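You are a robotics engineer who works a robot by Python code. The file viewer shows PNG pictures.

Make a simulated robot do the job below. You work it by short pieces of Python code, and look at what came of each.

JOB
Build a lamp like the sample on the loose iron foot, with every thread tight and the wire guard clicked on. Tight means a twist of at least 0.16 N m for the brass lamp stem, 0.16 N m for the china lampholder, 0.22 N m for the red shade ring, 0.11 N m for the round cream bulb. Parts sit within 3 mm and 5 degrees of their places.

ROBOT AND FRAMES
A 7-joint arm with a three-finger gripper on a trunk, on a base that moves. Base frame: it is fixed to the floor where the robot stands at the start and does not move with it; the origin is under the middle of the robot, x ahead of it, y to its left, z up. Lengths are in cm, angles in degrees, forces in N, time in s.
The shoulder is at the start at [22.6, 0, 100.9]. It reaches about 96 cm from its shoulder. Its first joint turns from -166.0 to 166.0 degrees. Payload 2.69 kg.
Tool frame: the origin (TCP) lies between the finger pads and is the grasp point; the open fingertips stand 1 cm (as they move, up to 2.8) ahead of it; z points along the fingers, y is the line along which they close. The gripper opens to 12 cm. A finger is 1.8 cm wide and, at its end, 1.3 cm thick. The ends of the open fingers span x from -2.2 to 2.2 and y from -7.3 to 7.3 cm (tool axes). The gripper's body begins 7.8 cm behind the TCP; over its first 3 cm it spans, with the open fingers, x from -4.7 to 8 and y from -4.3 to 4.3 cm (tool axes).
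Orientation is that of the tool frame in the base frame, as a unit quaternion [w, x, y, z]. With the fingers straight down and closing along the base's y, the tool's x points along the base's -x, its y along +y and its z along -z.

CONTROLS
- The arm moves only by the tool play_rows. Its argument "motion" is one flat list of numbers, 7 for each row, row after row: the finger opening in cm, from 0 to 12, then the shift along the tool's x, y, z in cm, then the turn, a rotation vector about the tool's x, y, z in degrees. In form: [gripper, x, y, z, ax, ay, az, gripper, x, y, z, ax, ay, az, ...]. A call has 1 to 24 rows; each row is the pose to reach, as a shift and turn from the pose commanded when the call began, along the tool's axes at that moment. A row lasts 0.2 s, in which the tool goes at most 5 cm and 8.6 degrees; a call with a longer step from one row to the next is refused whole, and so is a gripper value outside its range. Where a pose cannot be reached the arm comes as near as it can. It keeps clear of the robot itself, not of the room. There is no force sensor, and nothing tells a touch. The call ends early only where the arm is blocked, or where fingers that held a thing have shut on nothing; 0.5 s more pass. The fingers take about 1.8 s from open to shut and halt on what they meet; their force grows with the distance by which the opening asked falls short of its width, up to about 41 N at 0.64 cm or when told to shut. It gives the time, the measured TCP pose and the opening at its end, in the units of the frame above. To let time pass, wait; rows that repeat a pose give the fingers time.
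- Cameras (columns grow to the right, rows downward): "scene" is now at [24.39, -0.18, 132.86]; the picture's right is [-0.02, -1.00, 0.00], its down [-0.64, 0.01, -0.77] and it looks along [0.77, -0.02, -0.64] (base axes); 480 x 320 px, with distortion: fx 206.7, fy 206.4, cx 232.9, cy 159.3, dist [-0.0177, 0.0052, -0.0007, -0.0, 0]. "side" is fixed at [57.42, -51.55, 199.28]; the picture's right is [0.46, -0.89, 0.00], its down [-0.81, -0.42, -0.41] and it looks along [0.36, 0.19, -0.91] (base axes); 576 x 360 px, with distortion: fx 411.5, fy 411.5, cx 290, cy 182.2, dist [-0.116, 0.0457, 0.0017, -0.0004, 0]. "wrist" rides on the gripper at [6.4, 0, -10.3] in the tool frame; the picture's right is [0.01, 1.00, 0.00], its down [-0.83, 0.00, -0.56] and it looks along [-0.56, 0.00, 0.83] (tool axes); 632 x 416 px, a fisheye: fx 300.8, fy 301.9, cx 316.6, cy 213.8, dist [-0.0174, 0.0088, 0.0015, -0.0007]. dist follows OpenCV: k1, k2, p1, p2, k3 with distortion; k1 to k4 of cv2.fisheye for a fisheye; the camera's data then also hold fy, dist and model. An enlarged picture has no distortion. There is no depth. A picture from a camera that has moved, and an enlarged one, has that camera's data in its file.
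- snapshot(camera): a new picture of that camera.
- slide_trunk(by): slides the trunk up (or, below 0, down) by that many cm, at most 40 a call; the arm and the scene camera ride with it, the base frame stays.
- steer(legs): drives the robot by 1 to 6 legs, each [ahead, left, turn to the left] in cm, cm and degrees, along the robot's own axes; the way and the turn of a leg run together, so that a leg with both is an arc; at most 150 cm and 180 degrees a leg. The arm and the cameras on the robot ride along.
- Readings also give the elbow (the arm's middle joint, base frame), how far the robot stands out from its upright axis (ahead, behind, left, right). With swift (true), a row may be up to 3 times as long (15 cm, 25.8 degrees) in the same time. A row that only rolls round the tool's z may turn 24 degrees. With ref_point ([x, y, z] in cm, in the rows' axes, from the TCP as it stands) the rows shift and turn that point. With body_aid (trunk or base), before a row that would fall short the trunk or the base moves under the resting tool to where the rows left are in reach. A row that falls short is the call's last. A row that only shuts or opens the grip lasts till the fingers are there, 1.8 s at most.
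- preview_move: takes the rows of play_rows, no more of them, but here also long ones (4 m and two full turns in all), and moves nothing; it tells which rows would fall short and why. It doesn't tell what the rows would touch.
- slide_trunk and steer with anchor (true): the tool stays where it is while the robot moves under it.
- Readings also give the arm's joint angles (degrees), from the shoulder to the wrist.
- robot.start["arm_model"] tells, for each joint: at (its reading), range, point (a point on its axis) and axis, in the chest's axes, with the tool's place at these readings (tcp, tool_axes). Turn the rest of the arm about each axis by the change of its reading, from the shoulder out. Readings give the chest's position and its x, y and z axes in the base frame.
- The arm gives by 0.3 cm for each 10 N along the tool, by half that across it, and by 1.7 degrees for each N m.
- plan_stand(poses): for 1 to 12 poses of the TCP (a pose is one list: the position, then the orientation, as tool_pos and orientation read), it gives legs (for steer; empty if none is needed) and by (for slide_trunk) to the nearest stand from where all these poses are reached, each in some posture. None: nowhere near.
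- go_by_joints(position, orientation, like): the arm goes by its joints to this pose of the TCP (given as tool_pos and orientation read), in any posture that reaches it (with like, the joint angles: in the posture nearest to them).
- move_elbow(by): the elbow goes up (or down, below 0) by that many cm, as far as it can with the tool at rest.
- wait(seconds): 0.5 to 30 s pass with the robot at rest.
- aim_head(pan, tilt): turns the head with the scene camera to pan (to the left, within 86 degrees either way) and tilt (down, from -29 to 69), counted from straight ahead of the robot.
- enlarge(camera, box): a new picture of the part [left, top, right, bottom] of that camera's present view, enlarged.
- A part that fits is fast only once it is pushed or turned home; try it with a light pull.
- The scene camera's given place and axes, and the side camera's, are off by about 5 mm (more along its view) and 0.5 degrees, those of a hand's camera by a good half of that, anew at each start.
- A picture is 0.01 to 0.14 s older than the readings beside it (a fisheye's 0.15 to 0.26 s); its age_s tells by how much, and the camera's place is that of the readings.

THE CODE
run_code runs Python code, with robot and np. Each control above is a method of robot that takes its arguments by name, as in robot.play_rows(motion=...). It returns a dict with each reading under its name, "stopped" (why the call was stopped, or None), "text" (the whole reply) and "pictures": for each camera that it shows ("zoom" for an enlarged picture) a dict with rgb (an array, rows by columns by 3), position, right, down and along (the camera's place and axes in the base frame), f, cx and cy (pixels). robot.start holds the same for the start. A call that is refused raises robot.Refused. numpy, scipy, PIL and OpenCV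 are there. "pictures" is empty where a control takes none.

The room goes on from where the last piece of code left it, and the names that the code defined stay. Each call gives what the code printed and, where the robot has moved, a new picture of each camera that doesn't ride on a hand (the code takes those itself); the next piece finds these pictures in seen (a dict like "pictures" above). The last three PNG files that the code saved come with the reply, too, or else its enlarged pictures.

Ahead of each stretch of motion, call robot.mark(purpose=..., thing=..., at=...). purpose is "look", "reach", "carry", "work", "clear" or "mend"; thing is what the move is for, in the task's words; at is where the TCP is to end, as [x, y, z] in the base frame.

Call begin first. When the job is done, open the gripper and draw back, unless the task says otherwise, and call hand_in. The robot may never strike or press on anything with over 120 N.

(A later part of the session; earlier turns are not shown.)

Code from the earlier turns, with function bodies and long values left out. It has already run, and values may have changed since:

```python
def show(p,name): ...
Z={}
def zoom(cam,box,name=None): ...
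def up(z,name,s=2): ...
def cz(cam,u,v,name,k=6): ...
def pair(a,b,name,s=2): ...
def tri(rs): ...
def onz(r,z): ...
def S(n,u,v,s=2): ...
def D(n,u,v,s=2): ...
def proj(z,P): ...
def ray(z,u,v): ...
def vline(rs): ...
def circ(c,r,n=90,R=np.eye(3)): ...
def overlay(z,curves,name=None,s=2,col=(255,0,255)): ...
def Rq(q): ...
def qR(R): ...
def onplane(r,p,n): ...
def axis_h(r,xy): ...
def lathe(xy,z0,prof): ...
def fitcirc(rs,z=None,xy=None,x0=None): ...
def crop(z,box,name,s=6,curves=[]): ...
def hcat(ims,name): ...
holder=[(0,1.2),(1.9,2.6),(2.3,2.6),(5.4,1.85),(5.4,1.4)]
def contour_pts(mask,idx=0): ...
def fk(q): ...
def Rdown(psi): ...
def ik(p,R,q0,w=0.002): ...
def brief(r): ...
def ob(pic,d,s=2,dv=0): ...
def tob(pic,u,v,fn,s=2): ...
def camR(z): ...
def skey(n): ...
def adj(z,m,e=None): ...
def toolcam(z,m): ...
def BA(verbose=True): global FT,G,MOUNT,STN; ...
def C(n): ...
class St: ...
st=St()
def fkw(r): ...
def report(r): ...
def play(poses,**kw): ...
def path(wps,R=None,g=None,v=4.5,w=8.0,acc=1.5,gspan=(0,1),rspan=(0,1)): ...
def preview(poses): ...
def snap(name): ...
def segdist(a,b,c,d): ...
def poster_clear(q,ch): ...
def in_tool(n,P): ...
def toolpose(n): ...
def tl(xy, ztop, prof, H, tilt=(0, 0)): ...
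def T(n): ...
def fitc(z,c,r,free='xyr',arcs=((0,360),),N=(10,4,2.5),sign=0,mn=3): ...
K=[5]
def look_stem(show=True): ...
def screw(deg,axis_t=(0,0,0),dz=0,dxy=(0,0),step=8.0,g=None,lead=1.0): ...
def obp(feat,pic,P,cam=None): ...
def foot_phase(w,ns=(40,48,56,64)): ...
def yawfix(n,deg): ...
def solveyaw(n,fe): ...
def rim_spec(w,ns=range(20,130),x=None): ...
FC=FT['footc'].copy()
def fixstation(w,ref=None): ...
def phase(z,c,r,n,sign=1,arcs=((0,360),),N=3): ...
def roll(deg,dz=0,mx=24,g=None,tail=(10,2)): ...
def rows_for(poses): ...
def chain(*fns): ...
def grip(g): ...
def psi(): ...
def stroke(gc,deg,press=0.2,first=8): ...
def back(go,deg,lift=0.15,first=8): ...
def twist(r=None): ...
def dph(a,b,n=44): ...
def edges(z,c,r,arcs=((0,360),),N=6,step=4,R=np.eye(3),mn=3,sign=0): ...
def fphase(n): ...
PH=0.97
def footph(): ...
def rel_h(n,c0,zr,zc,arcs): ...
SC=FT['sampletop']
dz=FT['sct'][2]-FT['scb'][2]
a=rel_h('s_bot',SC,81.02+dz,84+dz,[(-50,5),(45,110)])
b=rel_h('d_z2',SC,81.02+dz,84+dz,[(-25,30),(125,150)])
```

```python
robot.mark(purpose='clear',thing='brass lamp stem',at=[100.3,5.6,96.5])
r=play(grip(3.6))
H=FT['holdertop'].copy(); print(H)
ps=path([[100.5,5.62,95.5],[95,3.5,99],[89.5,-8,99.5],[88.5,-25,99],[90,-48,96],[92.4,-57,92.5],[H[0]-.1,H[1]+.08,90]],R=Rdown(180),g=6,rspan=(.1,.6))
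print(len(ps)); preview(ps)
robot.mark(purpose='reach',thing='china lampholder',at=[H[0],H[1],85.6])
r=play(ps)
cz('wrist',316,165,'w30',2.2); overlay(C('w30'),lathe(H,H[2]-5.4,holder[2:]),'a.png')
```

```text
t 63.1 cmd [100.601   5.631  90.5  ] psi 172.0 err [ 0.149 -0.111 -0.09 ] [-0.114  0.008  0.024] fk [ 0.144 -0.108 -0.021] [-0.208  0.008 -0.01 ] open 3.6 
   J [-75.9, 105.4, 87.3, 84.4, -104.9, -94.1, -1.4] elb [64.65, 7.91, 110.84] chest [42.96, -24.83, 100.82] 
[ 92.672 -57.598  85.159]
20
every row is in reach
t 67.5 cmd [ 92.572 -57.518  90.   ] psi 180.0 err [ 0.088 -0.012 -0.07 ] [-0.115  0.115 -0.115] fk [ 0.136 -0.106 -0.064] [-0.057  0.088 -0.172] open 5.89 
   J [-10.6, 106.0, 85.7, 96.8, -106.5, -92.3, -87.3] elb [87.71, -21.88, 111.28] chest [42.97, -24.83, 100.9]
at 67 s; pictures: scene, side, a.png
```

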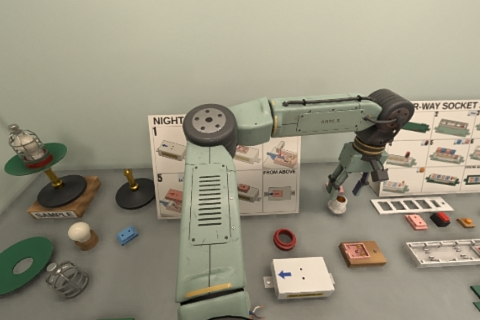

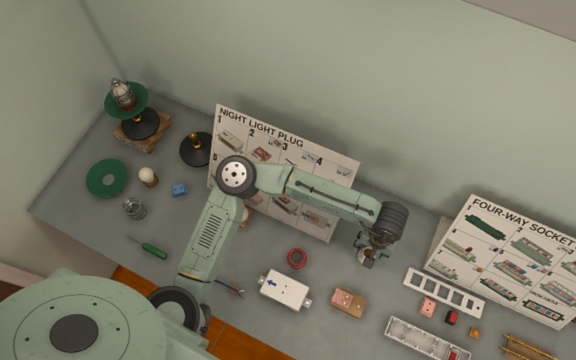

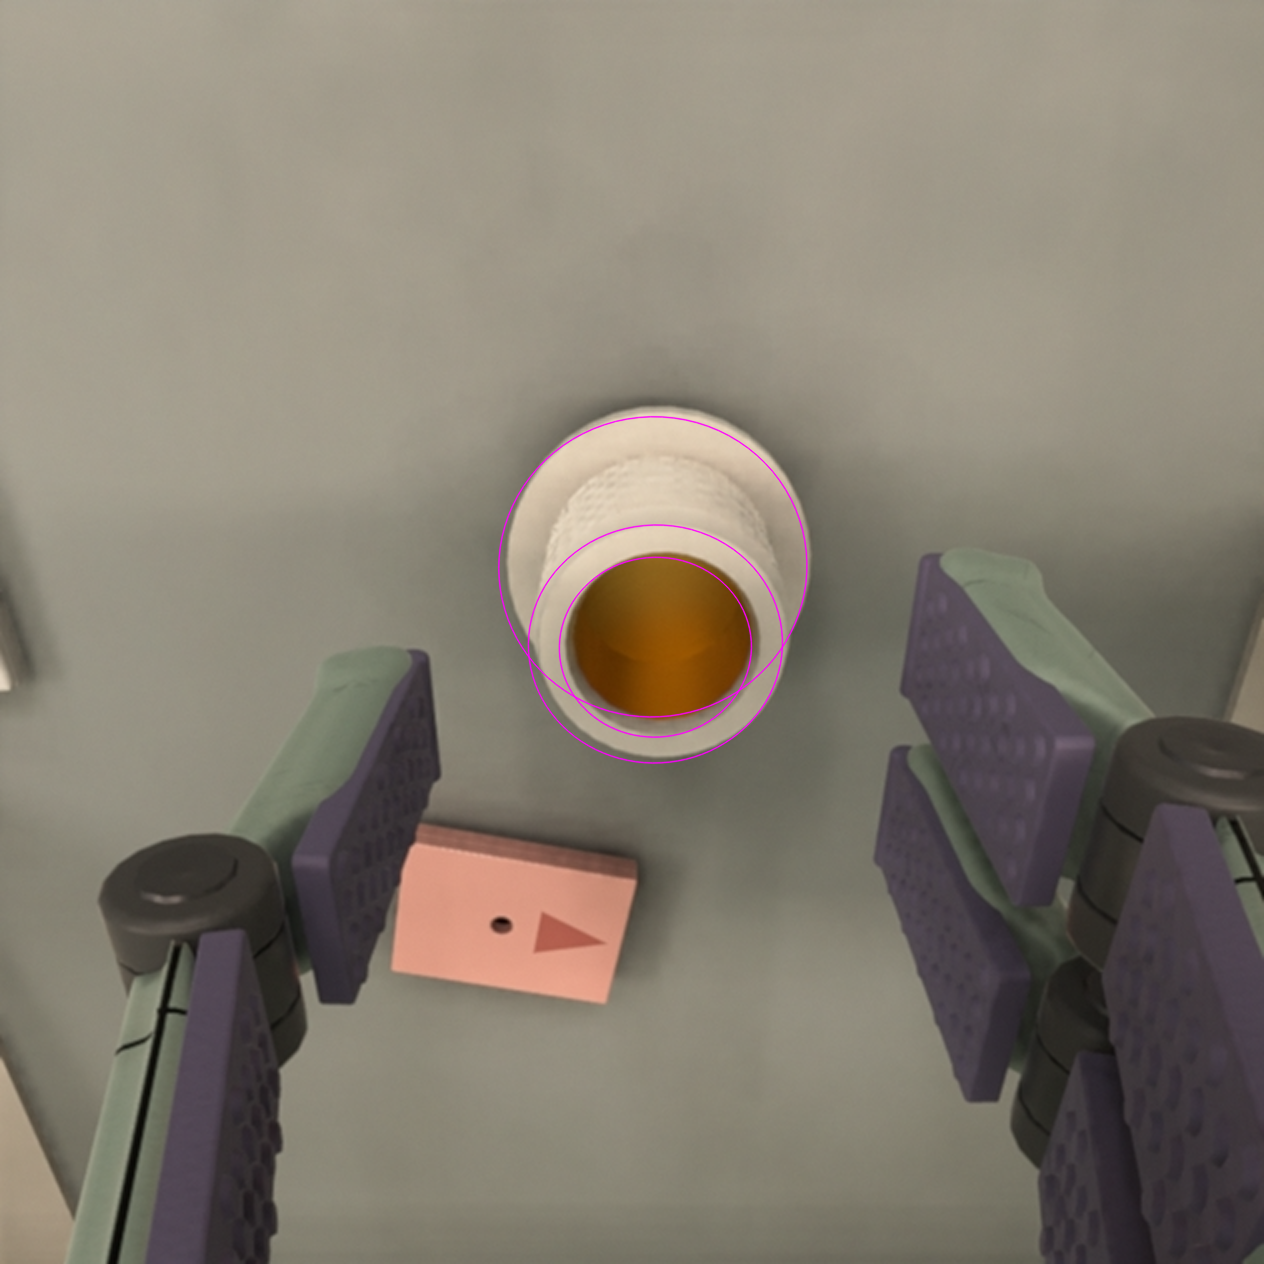

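```python
print('w2 flange',fitc(C('w2_a'),H-[0,0,3.1],2.6,'xyr',sign=-1,N=(5,3),arcs=[(-30,220)]))
print('w2 inner',fitc(C('w2_a'),H,1.4,'xyr',sign=1,N=(2.5,2)))
print('w2 outer',fitc(C('w2_a'),H,1.85,'xyr',sign=-1,N=(2.5,2),arcs=[(0,200)]))
print('d inner',fitc(C('d_ring'),H,1.4,'xyr',sign=1,N=(2.5,2)),fitc(C('d_ring'),H-[0,0,3.1],2.6,'xyr',sign=-1,N=(3,2)))
h=in_tool('w30',H); print(h)
a=fitc(T('w30'),h+[.1,.1,3.1],2.6,'xyr',sign=-1,N=(5,3),arcs=[(-115,115)]);print(a)
b=fitc(T('w30'),h+[.1,.1,0],1.85,'xyr',sign=-1,N=(5,3),arcs=[(115,245)]);print(b)
c=fitc(T('w30'),h+[.1,.1,0],1.4,'xyr',sign=1,N=(2.5,2));print(c)
crop(T('w30'),[230,190,430,400],'a.png',5,[circ(v[0][:3],v[0][3]) for v in (a,b,c)]);
```

```text
w2 flange (array([ 92.682, -57.599,  82.059,   2.588]), 63, 63)
w2 inner (array([ 92.699, -57.614,  85.159,   1.429]), 90, 90)
w2 outer (array([ 92.704, -57.608,  85.159,   1.82 ]), 50, 50)
d inner (array([ 92.675, -57.607,  85.159,   1.427]), 90, 90) (array([ 92.575, -57.596,  82.059,   2.615]), 59, 71)
[-0.066 -0.112  4.837]
(array([ 0.108, -0.027,  7.937,  2.549]), 58, 58)
(array([-0.008, -0.008,  4.837,  1.801]), 33, 33)
(array([-0.01 , -0.006,  4.837,  1.411]), 90, 90)
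at 67 s; pictures: a.png
```

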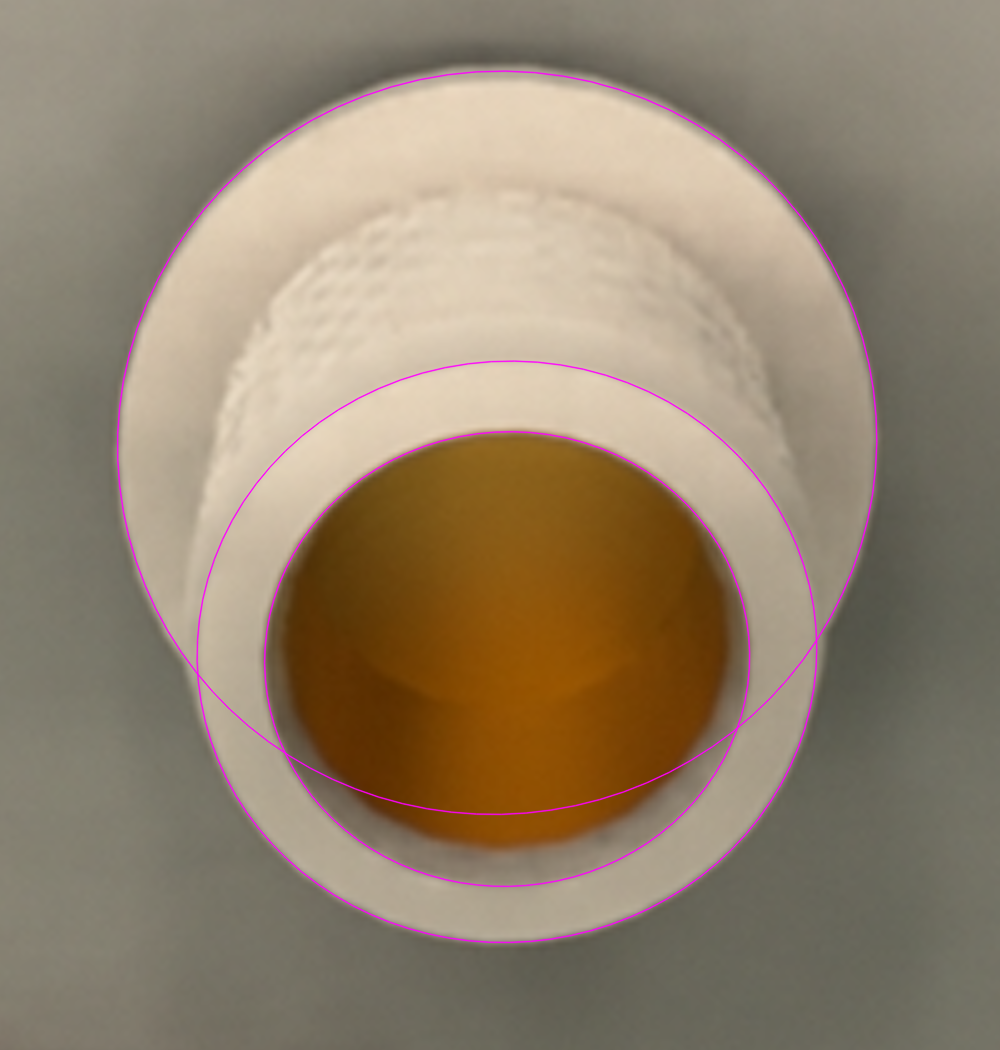

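```python
tgt=st.p+st.R@np.array([-0.03,-0.03,4.4])
r=play(path([tgt],g=5.0,v=2,acc=.8))
def look_holder_tool(n,z0):
    c=fitc(T(n),[0,0,z0],1.425,'xyz',sign=1,N=(5,3,2),arcs=[(-70,70)]) if False else None
    b=fitc(T(n),HG['top'],1.82,'xy',sign=-1,N=(6,3),arcs=[(135,225)]); c=fitc(T(n),b[0][:3],1.425,'xyz',sign=1,N=(2.5,2))
    a=fitc(T(n),c[0][:3]+[0,0,3.25],2.59,'xy',sign=-1,N=(6,3),arcs=[(-45,40)]); print('top',c,'flange',a); HG['top']=c[0][:3]; HG['fl']=a[0][:3]
    return [circ(v[0][:3],v[0][3]) for v in (a,c)]
HG=dict(top=np.array([0,0,.55]))
cz('wrist',316,165,'w31',2.2); crop(T('w31'),[180,200,490,520],'a.png',3,look_holder_tool('w31',.5));
```

```text
t 68.8 cmd [ 92.602 -57.548  85.6  ] psi 180.0 err [ 0.078 -0.102  0.02 ] [-0.115  0.229 -0.115] fk [ 0.16  -0.095 -0.102] [-0.13   0.236 -0.269] open 4.99 
   J [-10.6, 103.1, 89.3, 98.5, -103.3, -88.9, -88.1] elb [87.85, -21.74, 109.06] chest [42.96, -24.83, 100.82] 
top (array([-0.046,  0.088,  0.319,  1.425]), 90, 90) flange (array([0.082, 0.069, 3.569, 2.59 ]), 22, 22)
at 69 s; pictures: scene, side, a.png
```

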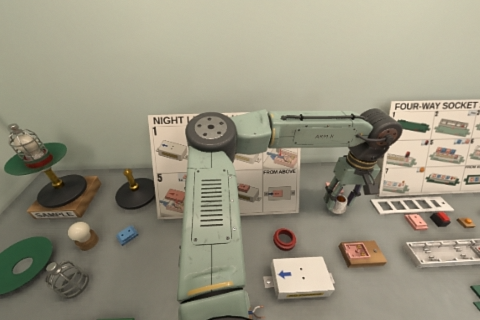

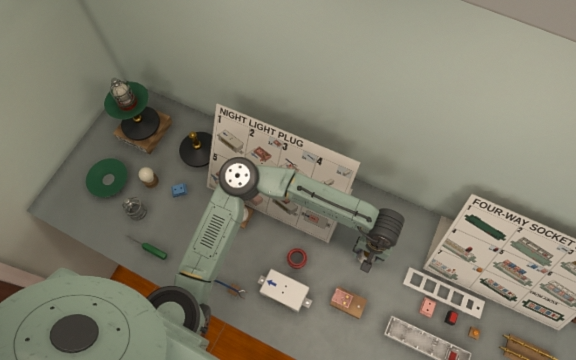

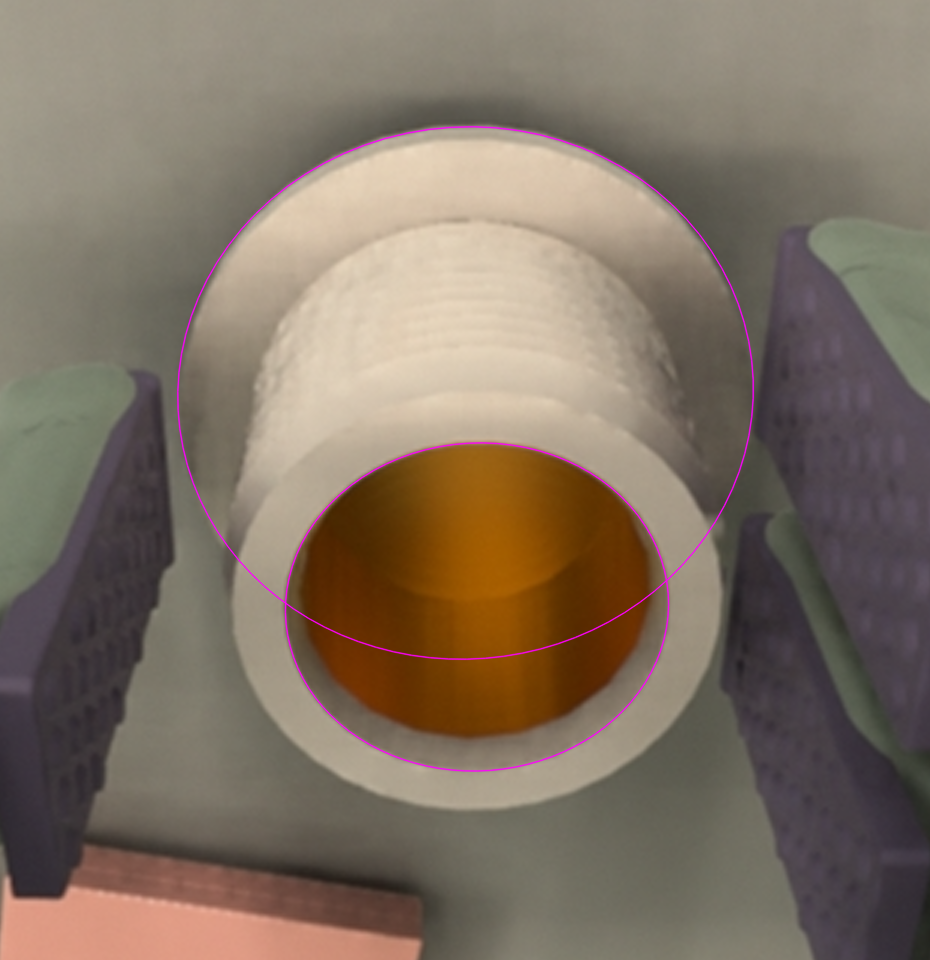

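```python
r=play(grip(3.45))
cz('wrist',316,165,'w32',2.2); look_holder_tool('w32',.3)
assert 3.55<r['opening']<4.1
R1=Rdown(232); AXH=np.r_[HG['top'][:2],0]
tgt=np.array([100.615,5.62,90.96+5.35+HG['top'][2]+0.7])-R1@AXH
robot.mark(purpose='carry',thing='china lampholder',at=(tgt-[0,0,1.2]).tolist())
ps=path([[92.5,-57.4,89.5],[90.3,-48,97],[89,-20,101.5],[91.5,1.5,101.5],[98.8,5.4,99.5],tgt],R=R1,rspan=(.3,.95))
r=play(ps)
def shots(sv=160,dv=128):
    K[0]+=1;k=K[0]; w,s,d='w%d_a'%k,'s%d'%k,'d%d'%k
    cz('wrist',316,165,w,2.2);cz('scene',124,sv,s,5);cz('side',190,135,d,6); return w,s,d
K[0]=40
def look_holder():
    w,s,d=shots(); tp,R=fixstation(w); cv=look_holder_tool(w,0); top=tp+R@HG['top']; print('top',top,'foot in tool',in_tool(w,FC),'phase',fphase(d)[0],'twist',round(twist(),2))
    hp=[(0,1.2),(2.25,2.59),(5.35,1.82)]
    hcat([crop(C(s),[160,60,320,240],None,4,lathe(top,top[2]-5.35,hp)),crop(C(d),[220,80,380,260],None,4,lathe(top,top[2]-5.35,hp)),crop(T(w),[180,150,490,510],None,2,cv)],'a.png'); return top
top=look_holder()
```

```text
t 70.0 cmd [ 92.602 -57.548  85.6  ] psi 180.0 err [ 0.098 -0.102  0.04 ] [-0.115  0.229 -0.115] fk [ 0.16  -0.095 -0.102] [-0.13   0.236 -0.269] open 3.7 
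   J [-10.6, 103.1, 89.3, 98.5, -103.3, -88.9, -88.1] elb [87.85, -21.74, 109.06] chest [42.96, -24.83, 100.82] 
top (array([-0.067, -0.007,  0.355,  1.425]), 90, 90) flange (array([ 0.075, -0.007,  3.605,  2.59 ]), 22, 22)
t 74.6 cmd [100.568   5.572  97.365] psi 232.0 err [ 0.172  0.068 -0.105] [0.    0.    0.049] fk [ 0.157  0.147 -0.211] [-0.157  0.004  0.092] open 3.7 
   J [-74.0, 107.1, 80.0, 79.0, -105.2, -102.8, -60.1] elb [65.49, 7.44, 112.02] chest [42.96, -24.65, 100.73] 
foot fit (63, 63) corr [-0.139 -0.062 -0.149] tool [100.605   5.647  97.137] tool-cmd [ 0.037  0.075 -0.229] phase (1.03, 0.0062)
top (array([-0.069, -0.012,  0.361,  1.425]), 90, 90) flange (array([ 0.078, -0.006,  3.611,  2.59 ]), 22, 22)
top [100.657   5.696  96.776] foot in tool [ 0.06  -0.094 16.017] phase (1.04, 0.0068) twist 0.07
at 75 s; pictures: scene, side, a.png
```

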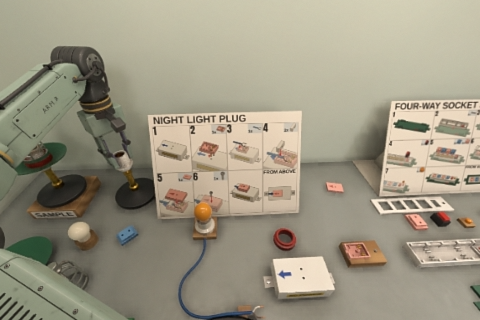

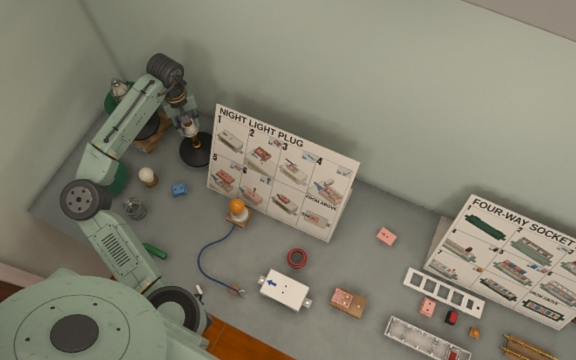

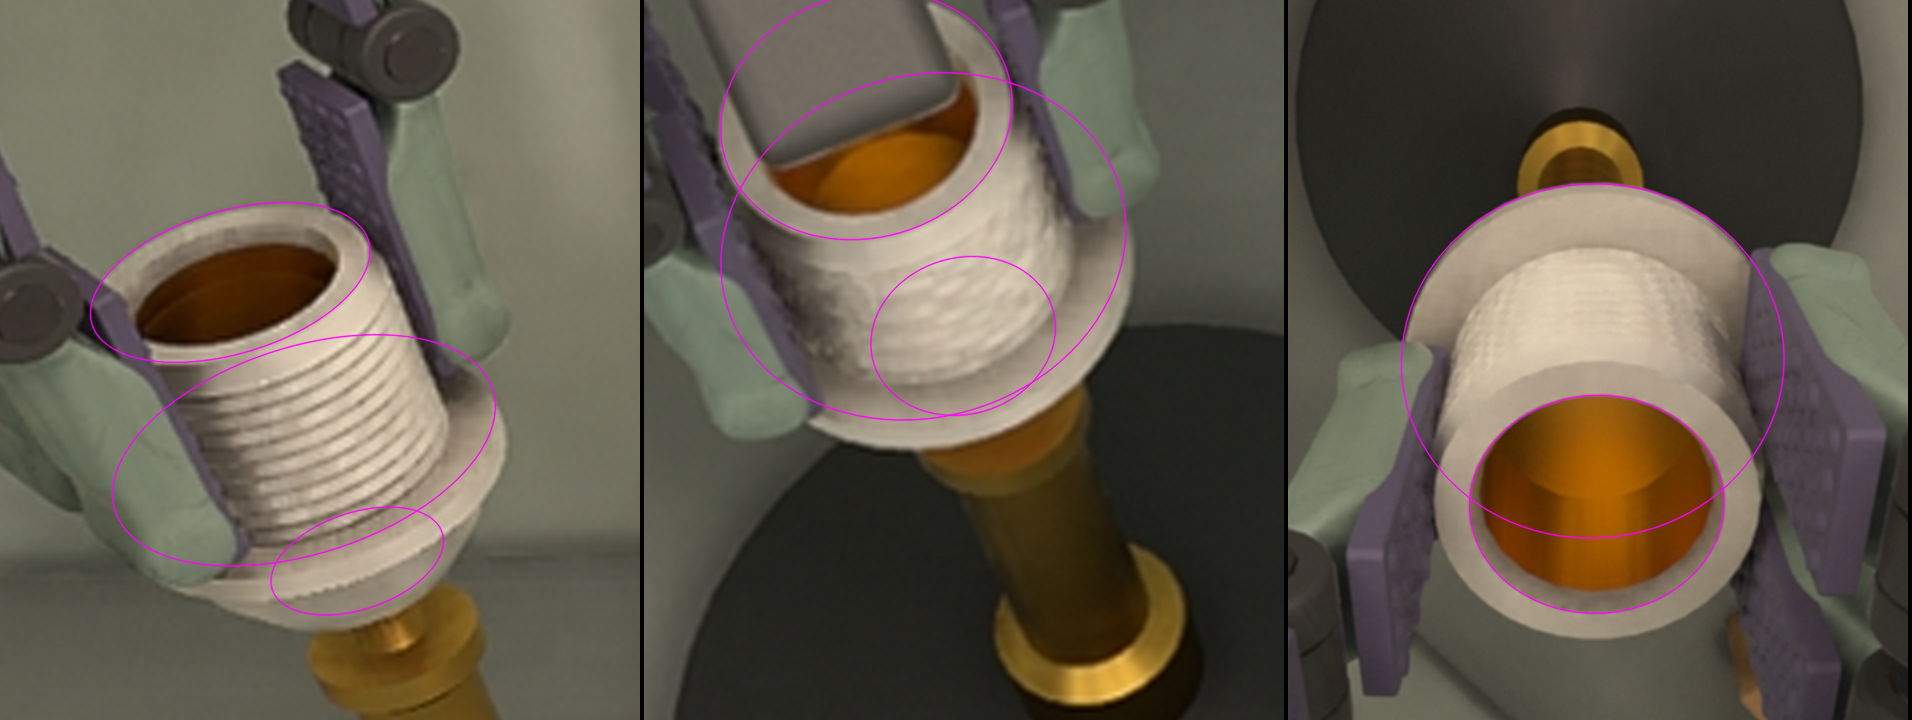

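```python
for n in ['s41','d41']:
    print(n,'top',fitc(C(n),top,1.425,'xy',arcs=[(170,300)],sign=1,N=(3,2)),'flange',fitc(C(n),top-[0,0,3.6],2.59,'xy',arcs=[(215,330)] if n[0]=='d' else [(280,330)],sign=-1,N=(3,2)))
    print(n,'stem fl',fitc(C(n),[100.6,5.61,89.96],1.2,'xy',arcs=[(150,340)],sign=0,N=(2,1.5),mn=1.5),fitc(C(n),[100.6,5.61,83.96],1.3,'xy',arcs=[(120,320)],sign=-1,N=(2,1.5)))
print(fitc(C('s41'),top,1.82,'xy',arcs=[(-30,100)],sign=0,N=(3,2)))
print(fitc(T('w41_a'),in_tool('w41_a',[100.6,5.61,83.96]),1.305,'xy',arcs=[(-90,90)],sign=-1,N=(4,2)))
```

```text
s41 top (array([100.614,   5.702,  96.776,   1.425]), 33, 33) flange (array([100.557,   5.662,  93.176,   2.59 ]), 9, 9)
s41 stem fl (array([100.6  ,   5.637,  89.96 ,   1.2  ]), 43, 48) (array([100.575,   5.608,  83.96 ,   1.3  ]), 50, 50)
d41 top (array([100.614,   5.697,  96.776,   1.425]), 33, 33) flange (array([100.538,   5.631,  93.176,   2.59 ]), 28, 28)
d41 stem fl (array([100.623,   5.633,  89.96 ,   1.2  ]), 32, 36) (array([100.611,   5.614,  83.96 ,   1.3  ]), 50, 50)
(array([100.568,   5.689,  96.776,   1.82 ]), 30, 31)
(array([ 0.025, -0.086, 13.175,  1.305]), 45, 45)
at 75 s; pictures: none, as the robot has not moved
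```

```python
robot.mark(purpose='work',thing='china lampholder',at=[100.6,5.6,95.8])
AXH=np.array([-.05,-.01,0])
r=play(chain(lambda:[(st.g,st.p+[.015,-.06,-.3],st.R)],lambda:screw(32,AXH,dz=-.55)))
top=look_holder()
```

```text
t 76.4 cmd [100.571   5.538  96.515] psi 200.0 err [ 0.029  0.032 -0.115] [-0.246  0.073 -0.282] fk [ 0.112  0.083 -0.129] [-0.102 -0.044 -0.192] open 3.7 
   J [-73.9, 104.4, 78.1, 80.0, -102.4, -103.9, -29.3] elb [65.93, 7.32, 110.81] chest [42.88, -24.68, 100.89] 
foot fit (62, 63) corr [-0.032  0.018 -0.236] tool [100.61    5.583  96.322] tool-cmd [ 0.039  0.046 -0.194] phase (1.03, 0.0057)
top (array([-0.068, -0.012,  0.364,  1.425]), 89, 89) flange (array([ 0.08 , -0.006,  3.614,  2.59 ]), 22, 22)
top [100.679   5.596  95.958] foot in tool [ 0.017  0.006 15.202] phase (1.03, 0.0064) twist -0.24
at 76 s; pictures: scene, side, a.png
```

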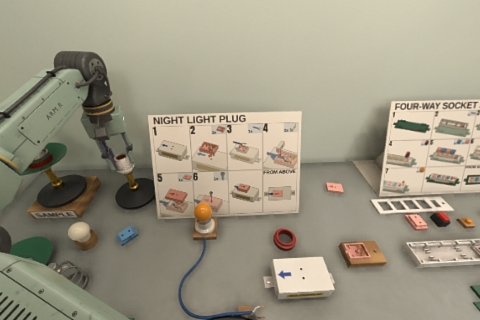

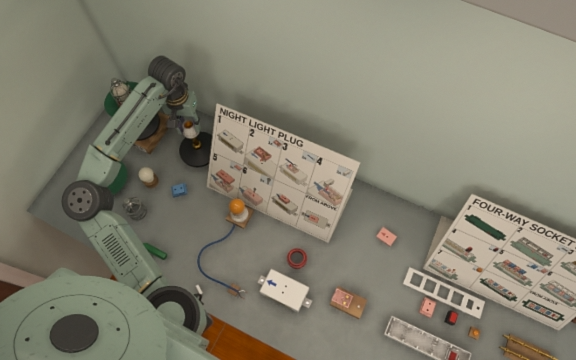

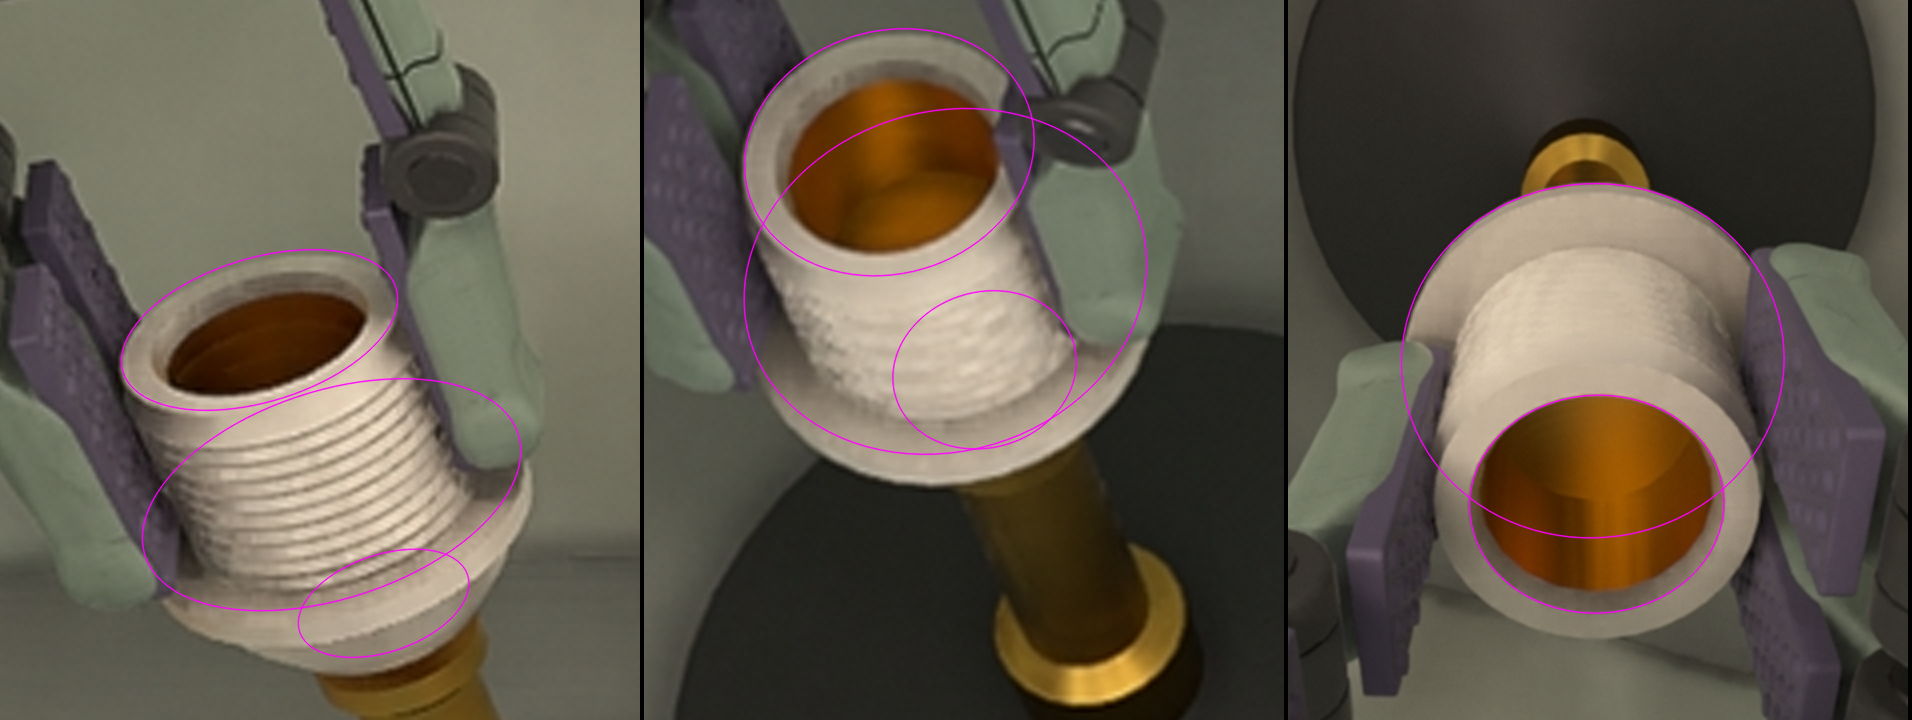

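```python
AXC=np.array([100.59,5.59])
r=play(chain(lambda:screw(24,dz=-.5,dxy=AXC-st.p[:2]),lambda:roll(166)))
top=look_holder()
```

```text
t 79.1 cmd [100.59    5.59   96.015] psi 10.0 err [ 0.05  -0.11   0.225] [0.   0.   0.13] fk [0.014 0.101 0.173] [0.144 0.098 0.031] open 3.7 
   J [-73.8, 103.1, 76.8, 80.2, -100.9, -104.9, 160.7] elb [65.66, 7.79, 109.53] chest [42.84, -24.69, 100.85] 
foot fit (61, 62) corr [-0.059 -0.126 -0.049] tool [100.636   5.581  96.127] tool-cmd [ 0.046 -0.009  0.112] phase (6.3, 0.0069)
top (array([-0.059,  0.002,  0.386,  1.425]), 84, 84) flange (array([ 0.079, -0.008,  3.636,  2.59 ]), 20, 21)
top [100.577   5.57   95.741] foot in tool [ 0.01   0.007 15.007] phase (1.1, 0.006) twist 0.08
at 79 s; pictures: scene, side, a.png
```

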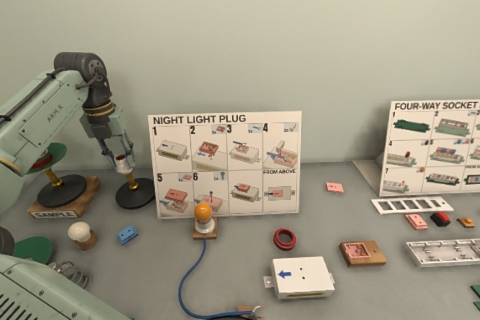

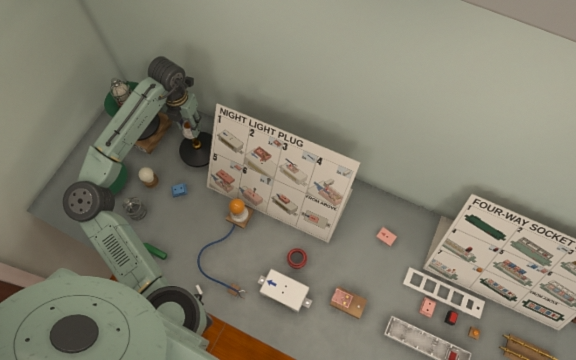

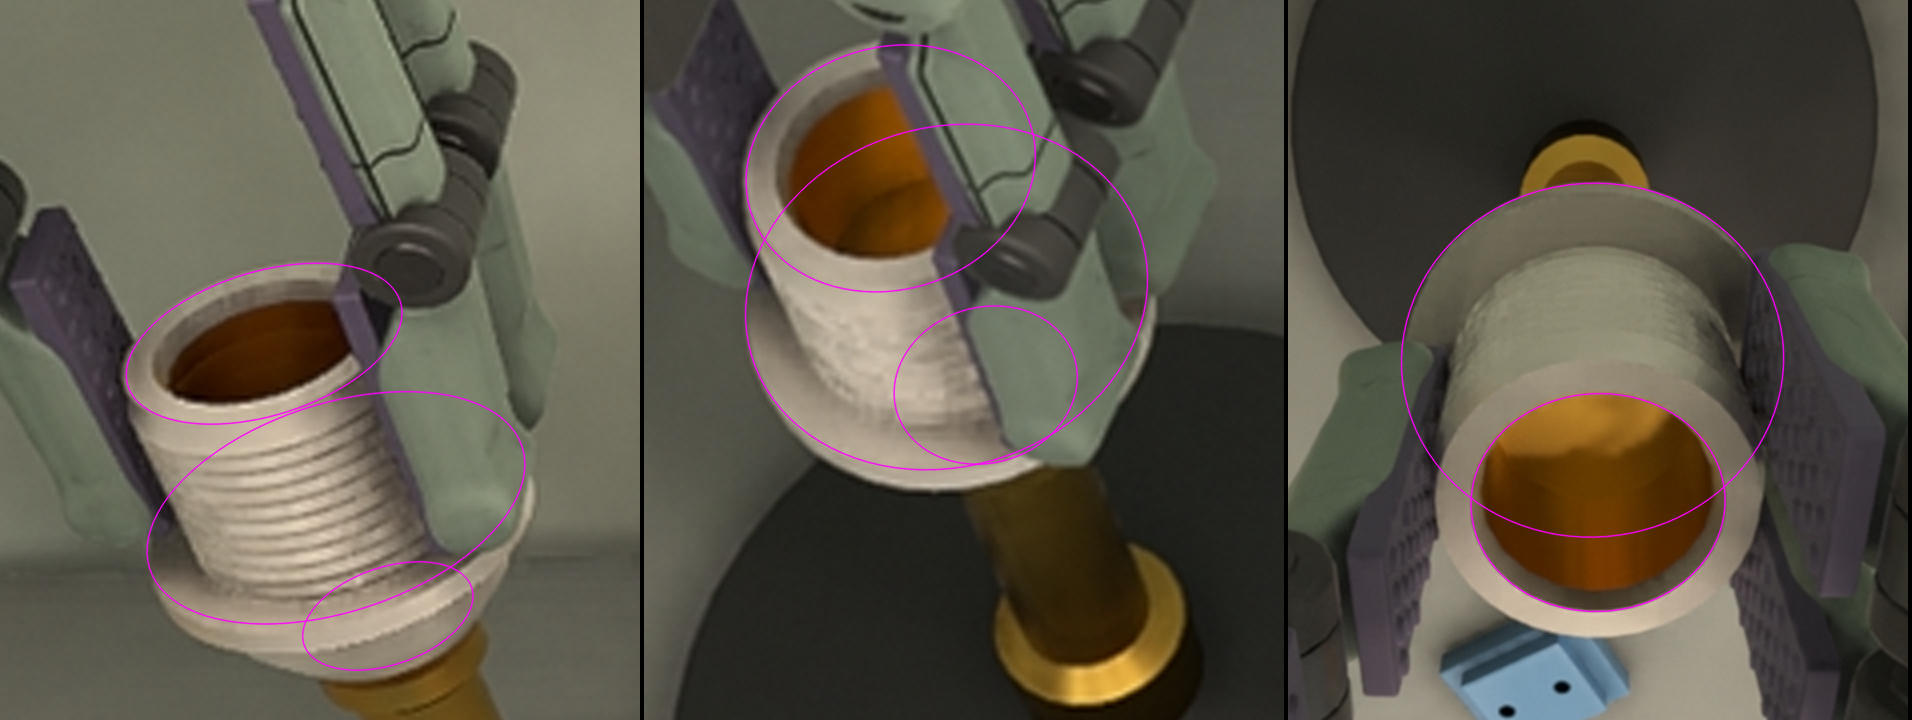

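```python
AXC=np.array([100.60,5.61])
r=play(back(4.9,320,0.25)); top=look_holder()
r=play(stroke(3.45,320,0.35)); top=look_holder()
```

```text
t 83.1 cmd [100.59    5.59   96.265] psi 330.0 err [ 0.     0.19  -0.035] [-0.111  0.03  -0.344] fk [ 0.076  0.143 -0.003] [-0.202  0.075 -0.249] open 4.88 
   J [-75.0, 112.7, 88.0, 79.7, -112.3, -95.8, -156.5] elb [64.71, 6.6, 114.81] chest [42.87, -24.68, 100.85] 
foot fit (61, 64) corr [-0.043 -0.097 -0.021] tool [100.695   5.645  96.212] tool-cmd [ 0.105  0.055 -0.053] phase (1.6, 0.0064)
top (array([-0.098,  0.068,  0.473,  1.425]), 89, 89) flange (array([0.044, 0.043, 3.723, 2.59 ]), 19, 19)
top [100.574   5.634  95.74 ] foot in tool [-0.007  0.013 15.094] phase (1.0, 0.006) twist -0.3
t 87.2 cmd [100.6     5.61   95.915] psi 10.0 err [0.04  0.07  0.215] [ 0.114  0.01  -0.098] fk [0.092 0.085 0.145] [ 0.12  -0.002 -0.01 ] open 3.76 
   J [-73.6, 102.9, 76.8, 80.0, -100.7, -105.0, 160.7] elb [66.09, 7.73, 109.59] chest [42.84, -24.69, 100.85] 
foot fit (61, 63) corr [ 0.114 -0.183 -0.064] tool [100.723   5.616  96.037] tool-cmd [0.123 0.006 0.122] phase (6.47, 0.007)
top (array([-0.132,  0.044,  0.429,  1.425]), 83, 83) flange (array([0.003, 0.031, 3.679, 2.59 ]), 21, 21)
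top [100.6     5.551  95.608] foot in tool [-0.093  0.033 14.92 ] phase (1.04, 0.0057) twist -0.05
at 87 s; pictures: scene, side, a.png
```

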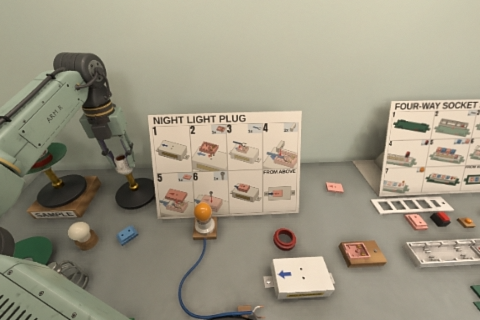

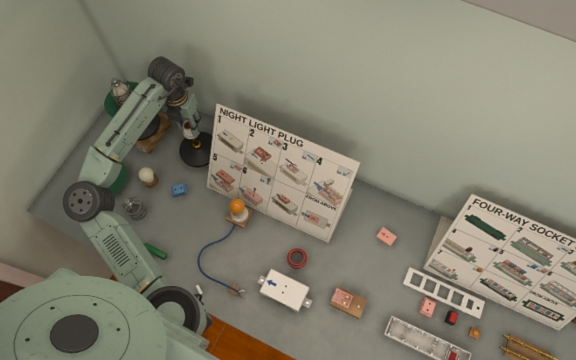

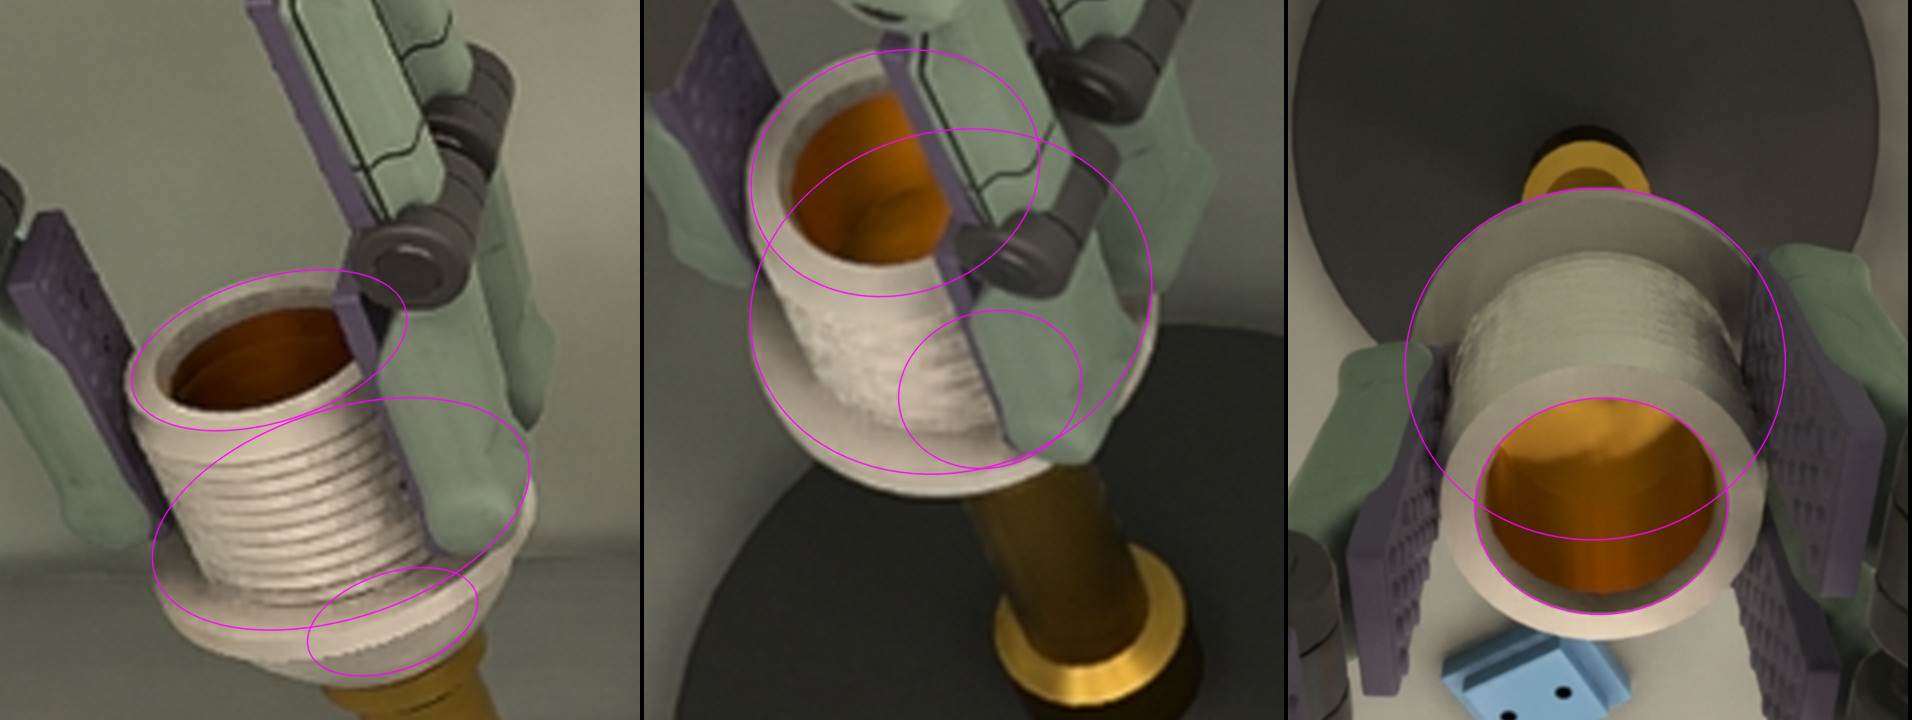

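```python
AXC=np.array([100.55,5.60])
def back(go,deg,lift=0.15,first=8):
    return chain(lambda:grip(go),lambda:screw(-first,dz=lift,dxy=AXC-st.p[:2]),lambda:roll(-deg+first,tail=(8,)))
r=play(back(4.9,320,0.22))
r=play(stroke(3.45,320,0.35)); top=look_holder()
```

```text
t 91.0 cmd [100.55    5.6    96.135] psi 330.0 err [ 0.04   0.04  -0.035] [-0.14  -0.081 -0.344] fk [-0.01   0.103 -0.064] [-0.272 -0.076 -0.276] open 4.87 
   J [-75.2, 114.8, 90.7, 80.1, -114.8, -93.7, -155.8] elb [64.75, 5.96, 116.2] chest [42.88, -24.68, 100.88] 
t 95.4 cmd [100.55    5.6    95.785] psi 10.0 err [0.1   0.03  0.135] [-0.124  0.104  0.016] fk [ 0.108 -0.081  0.154] [-0.049  0.071  0.131] open 3.78 
   J [-74.3, 104.3, 78.5, 80.5, -102.6, -103.3, 161.0] elb [65.61, 7.77, 110.58] chest [42.96, -24.82, 100.83] 
foot fit (62, 62) corr [ 0.026 -0.089 -0.109] tool [100.578   5.652  95.892] tool-cmd [0.028 0.052 0.106] phase (7.31, 0.0068)
top (array([-0.039,  0.033,  0.412,  1.425]), 82, 82) flange (array([0.1  , 0.02 , 3.662, 2.59 ]), 20, 20)
top [100.545   5.612  95.48 ] foot in tool [ 0.044  0.014 14.772] phase (1.04, 0.0057) twist 0.07
at 95 s; pictures: scene, side, a.png
```

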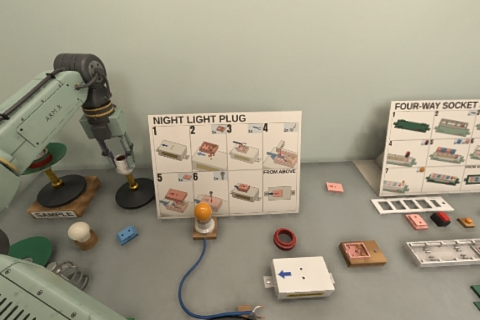

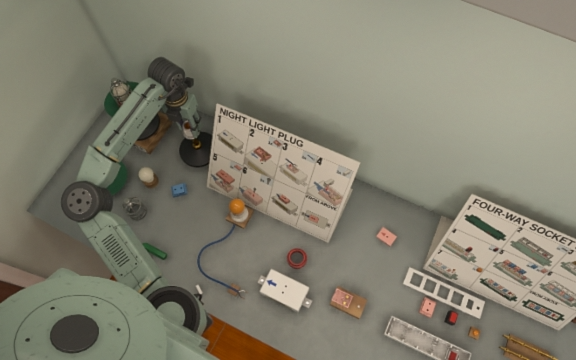

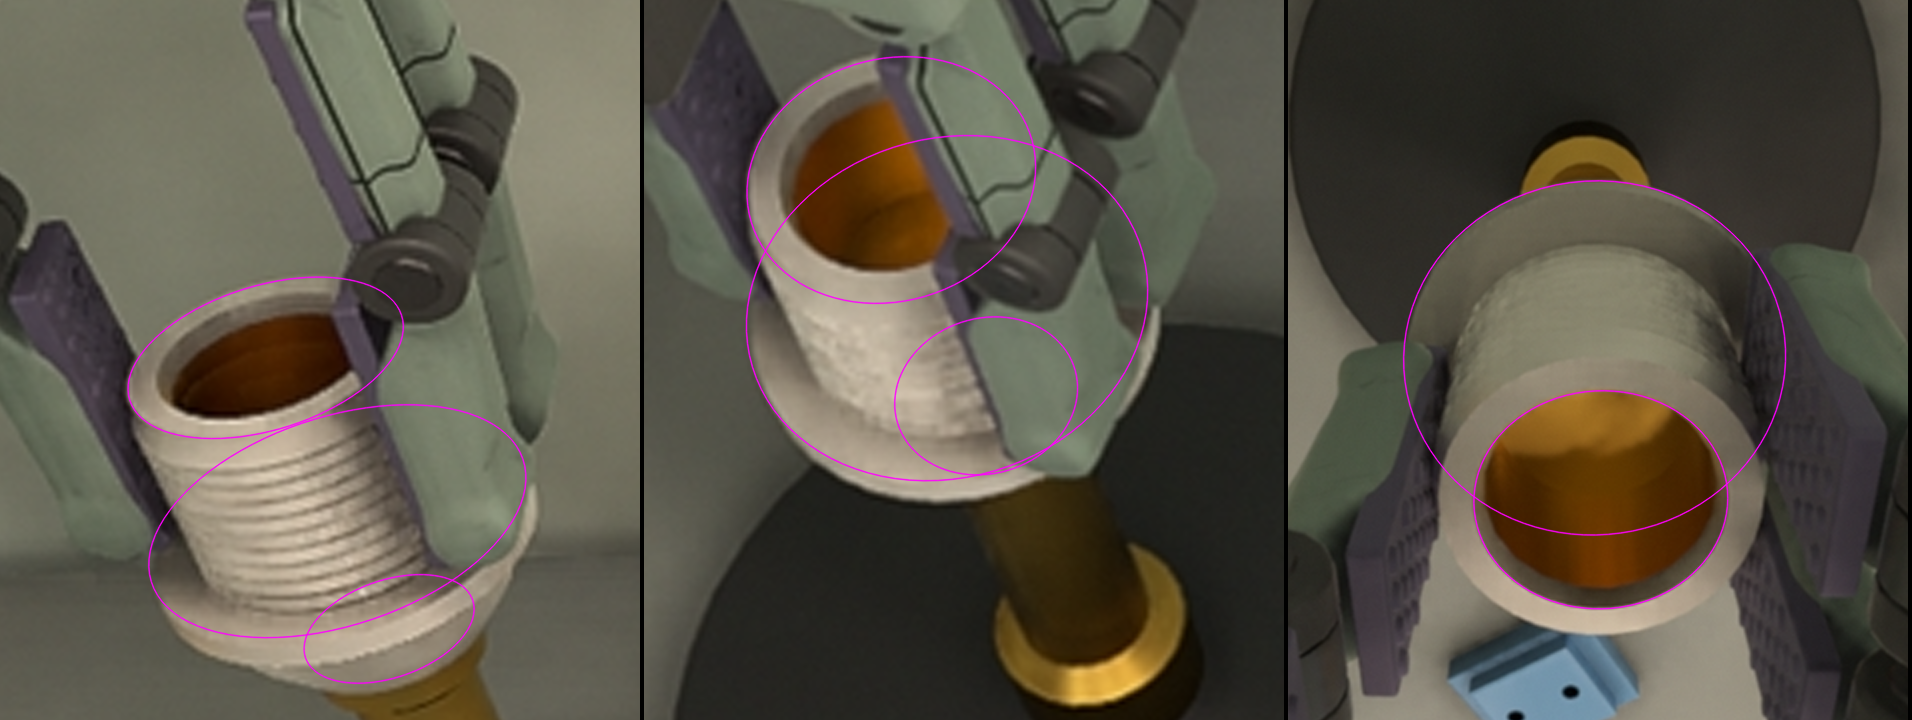

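```python
r=play(back(4.9,320,0.22))
r=play(stroke(3.45,200,0.4)); top=look_holder()
for i in range(4):
    if twist()<-.6 or abs(dph(footph(),PH))>.6: break
    r=play(roll(30,mx=12,tail=(6,2))); top=look_holder()
```

```text
t 99.2 cmd [100.55    5.6    96.005] psi 330.0 err [-0.01  -0.01   0.005] [-0.059 -0.221 -0.204] fk [ 0.119 -0.066  0.009] [ 0.044 -0.145 -0.162] open 4.88 
   J [-75.2, 114.3, 90.0, 80.3, -113.9, -94.1, -156.1] elb [64.51, 5.72, 115.57] chest [42.97, -24.83, 100.81] 
t 102.5 cmd [100.55    5.6    95.605] psi 130.0 err [ 0.05  -0.05   0.315] [-0.201 -0.159 -0.306] fk [ 0.19  -0.082  0.328] [-0.22  -0.2   -0.303] open 3.71 
   J [-74.4, 104.5, 78.8, 80.6, -102.8, -102.8, 40.6] elb [65.29, 7.45, 110.69] chest [42.97, -24.83, 100.88] 
foot fit (61, 62) corr [-0.042  0.042 -0.036] tool [100.592   5.595  95.873] tool-cmd [ 0.042 -0.005  0.268] phase (7.11, 0.0064)
top (array([-0.072, -0.003,  0.484,  1.425]), 85, 85) flange (array([ 0.081, -0.012,  3.734,  2.59 ]), 20, 20)
top [100.64    5.537  95.389] foot in tool [ 0.074 -0.02  14.755] phase (0.94, 0.0053) twist -0.3
t 103.7 cmd [100.55    5.6    95.605] psi 100.0 err [ 0.06  -0.07   0.295] [-0.249  0.06  -0.301] fk [ 0.072 -0.142  0.294] [-0.171  0.076 -0.261] open 3.71 
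   J [-74.0, 102.9, 77.1, 80.7, -100.9, -104.4, 70.2] elb [65.74, 8.12, 109.84] chest [42.86, -24.85, 100.95] 
foot fit (61, 62) corr [ 0.033 -0.069 -0.113] tool [100.662   5.559  95.862] tool-cmd [ 0.112 -0.041  0.257] phase (8.16, 0.0065)
top (array([-0.064,  0.01 ,  0.472,  1.425]), 90, 90) flange (array([ 0.079, -0.013,  3.722,  2.59 ]), 18, 18)
top [100.685   5.499  95.39 ] foot in tool [ 0.037 -0.089 14.741] phase (0.95, 0.0059) twist -0.28
t 104.8 cmd [100.55    5.6    95.605] psi 70.0 err [-0.02   0.11   0.205] [-0.441 -0.169 -0.463] fk [ 0.083 -0.134  0.234] [-0.377 -0.282 -0.367] open 3.71 
   J [-74.3, 103.8, 78.3, 80.5, -102.4, -103.2, 100.5] elb [65.57, 7.7, 110.17] chest [42.85, -24.86, 100.97] 
foot fit (62, 62) corr [-0.132 -0.106 -0.088] tool [100.496   5.661  95.791] tool-cmd [-0.054  0.061  0.186] phase (0.01, 0.0066)
top (array([-0.078,  0.043,  0.433,  1.425]), 77, 77) flange (array([0.079, 0.03 , 3.683, 2.59 ]), 19, 19)
top [100.513   5.57   95.359] foot in tool [ 0.08   0.029 14.672] phase (0.94, 0.0062) twist -0.42
t 105.8 cmd [100.55    5.6    95.605] psi 40.0 err [-0.01   0.08   0.185] [-0.118  0.323 -0.857] fk [0.074 0.1   0.129] [-0.035  0.3   -0.819] open 3.71 
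   J [-74.6, 105.4, 80.0, 80.7, -103.7, -101.8, 130.3] elb [65.46, 7.29, 111.23] chest [42.86, -24.7, 100.8] 
foot fit (59, 65) corr [-0.03  -0.073  0.007] tool [100.571   5.619  95.757] tool-cmd [0.021 0.019 0.151] phase (8.07, 0.0061)
top (array([-0.105, -0.008,  0.397,  1.425]), 86, 87) flange (array([ 0.045, -0.005,  3.647,  2.59 ]), 20, 20)
top [100.487   5.558  95.359] foot in tool [-0.014  0.052 14.638] phase (0.98, 0.0053) twist -0.84
at 106 s; pictures: scene, side, a.png
```

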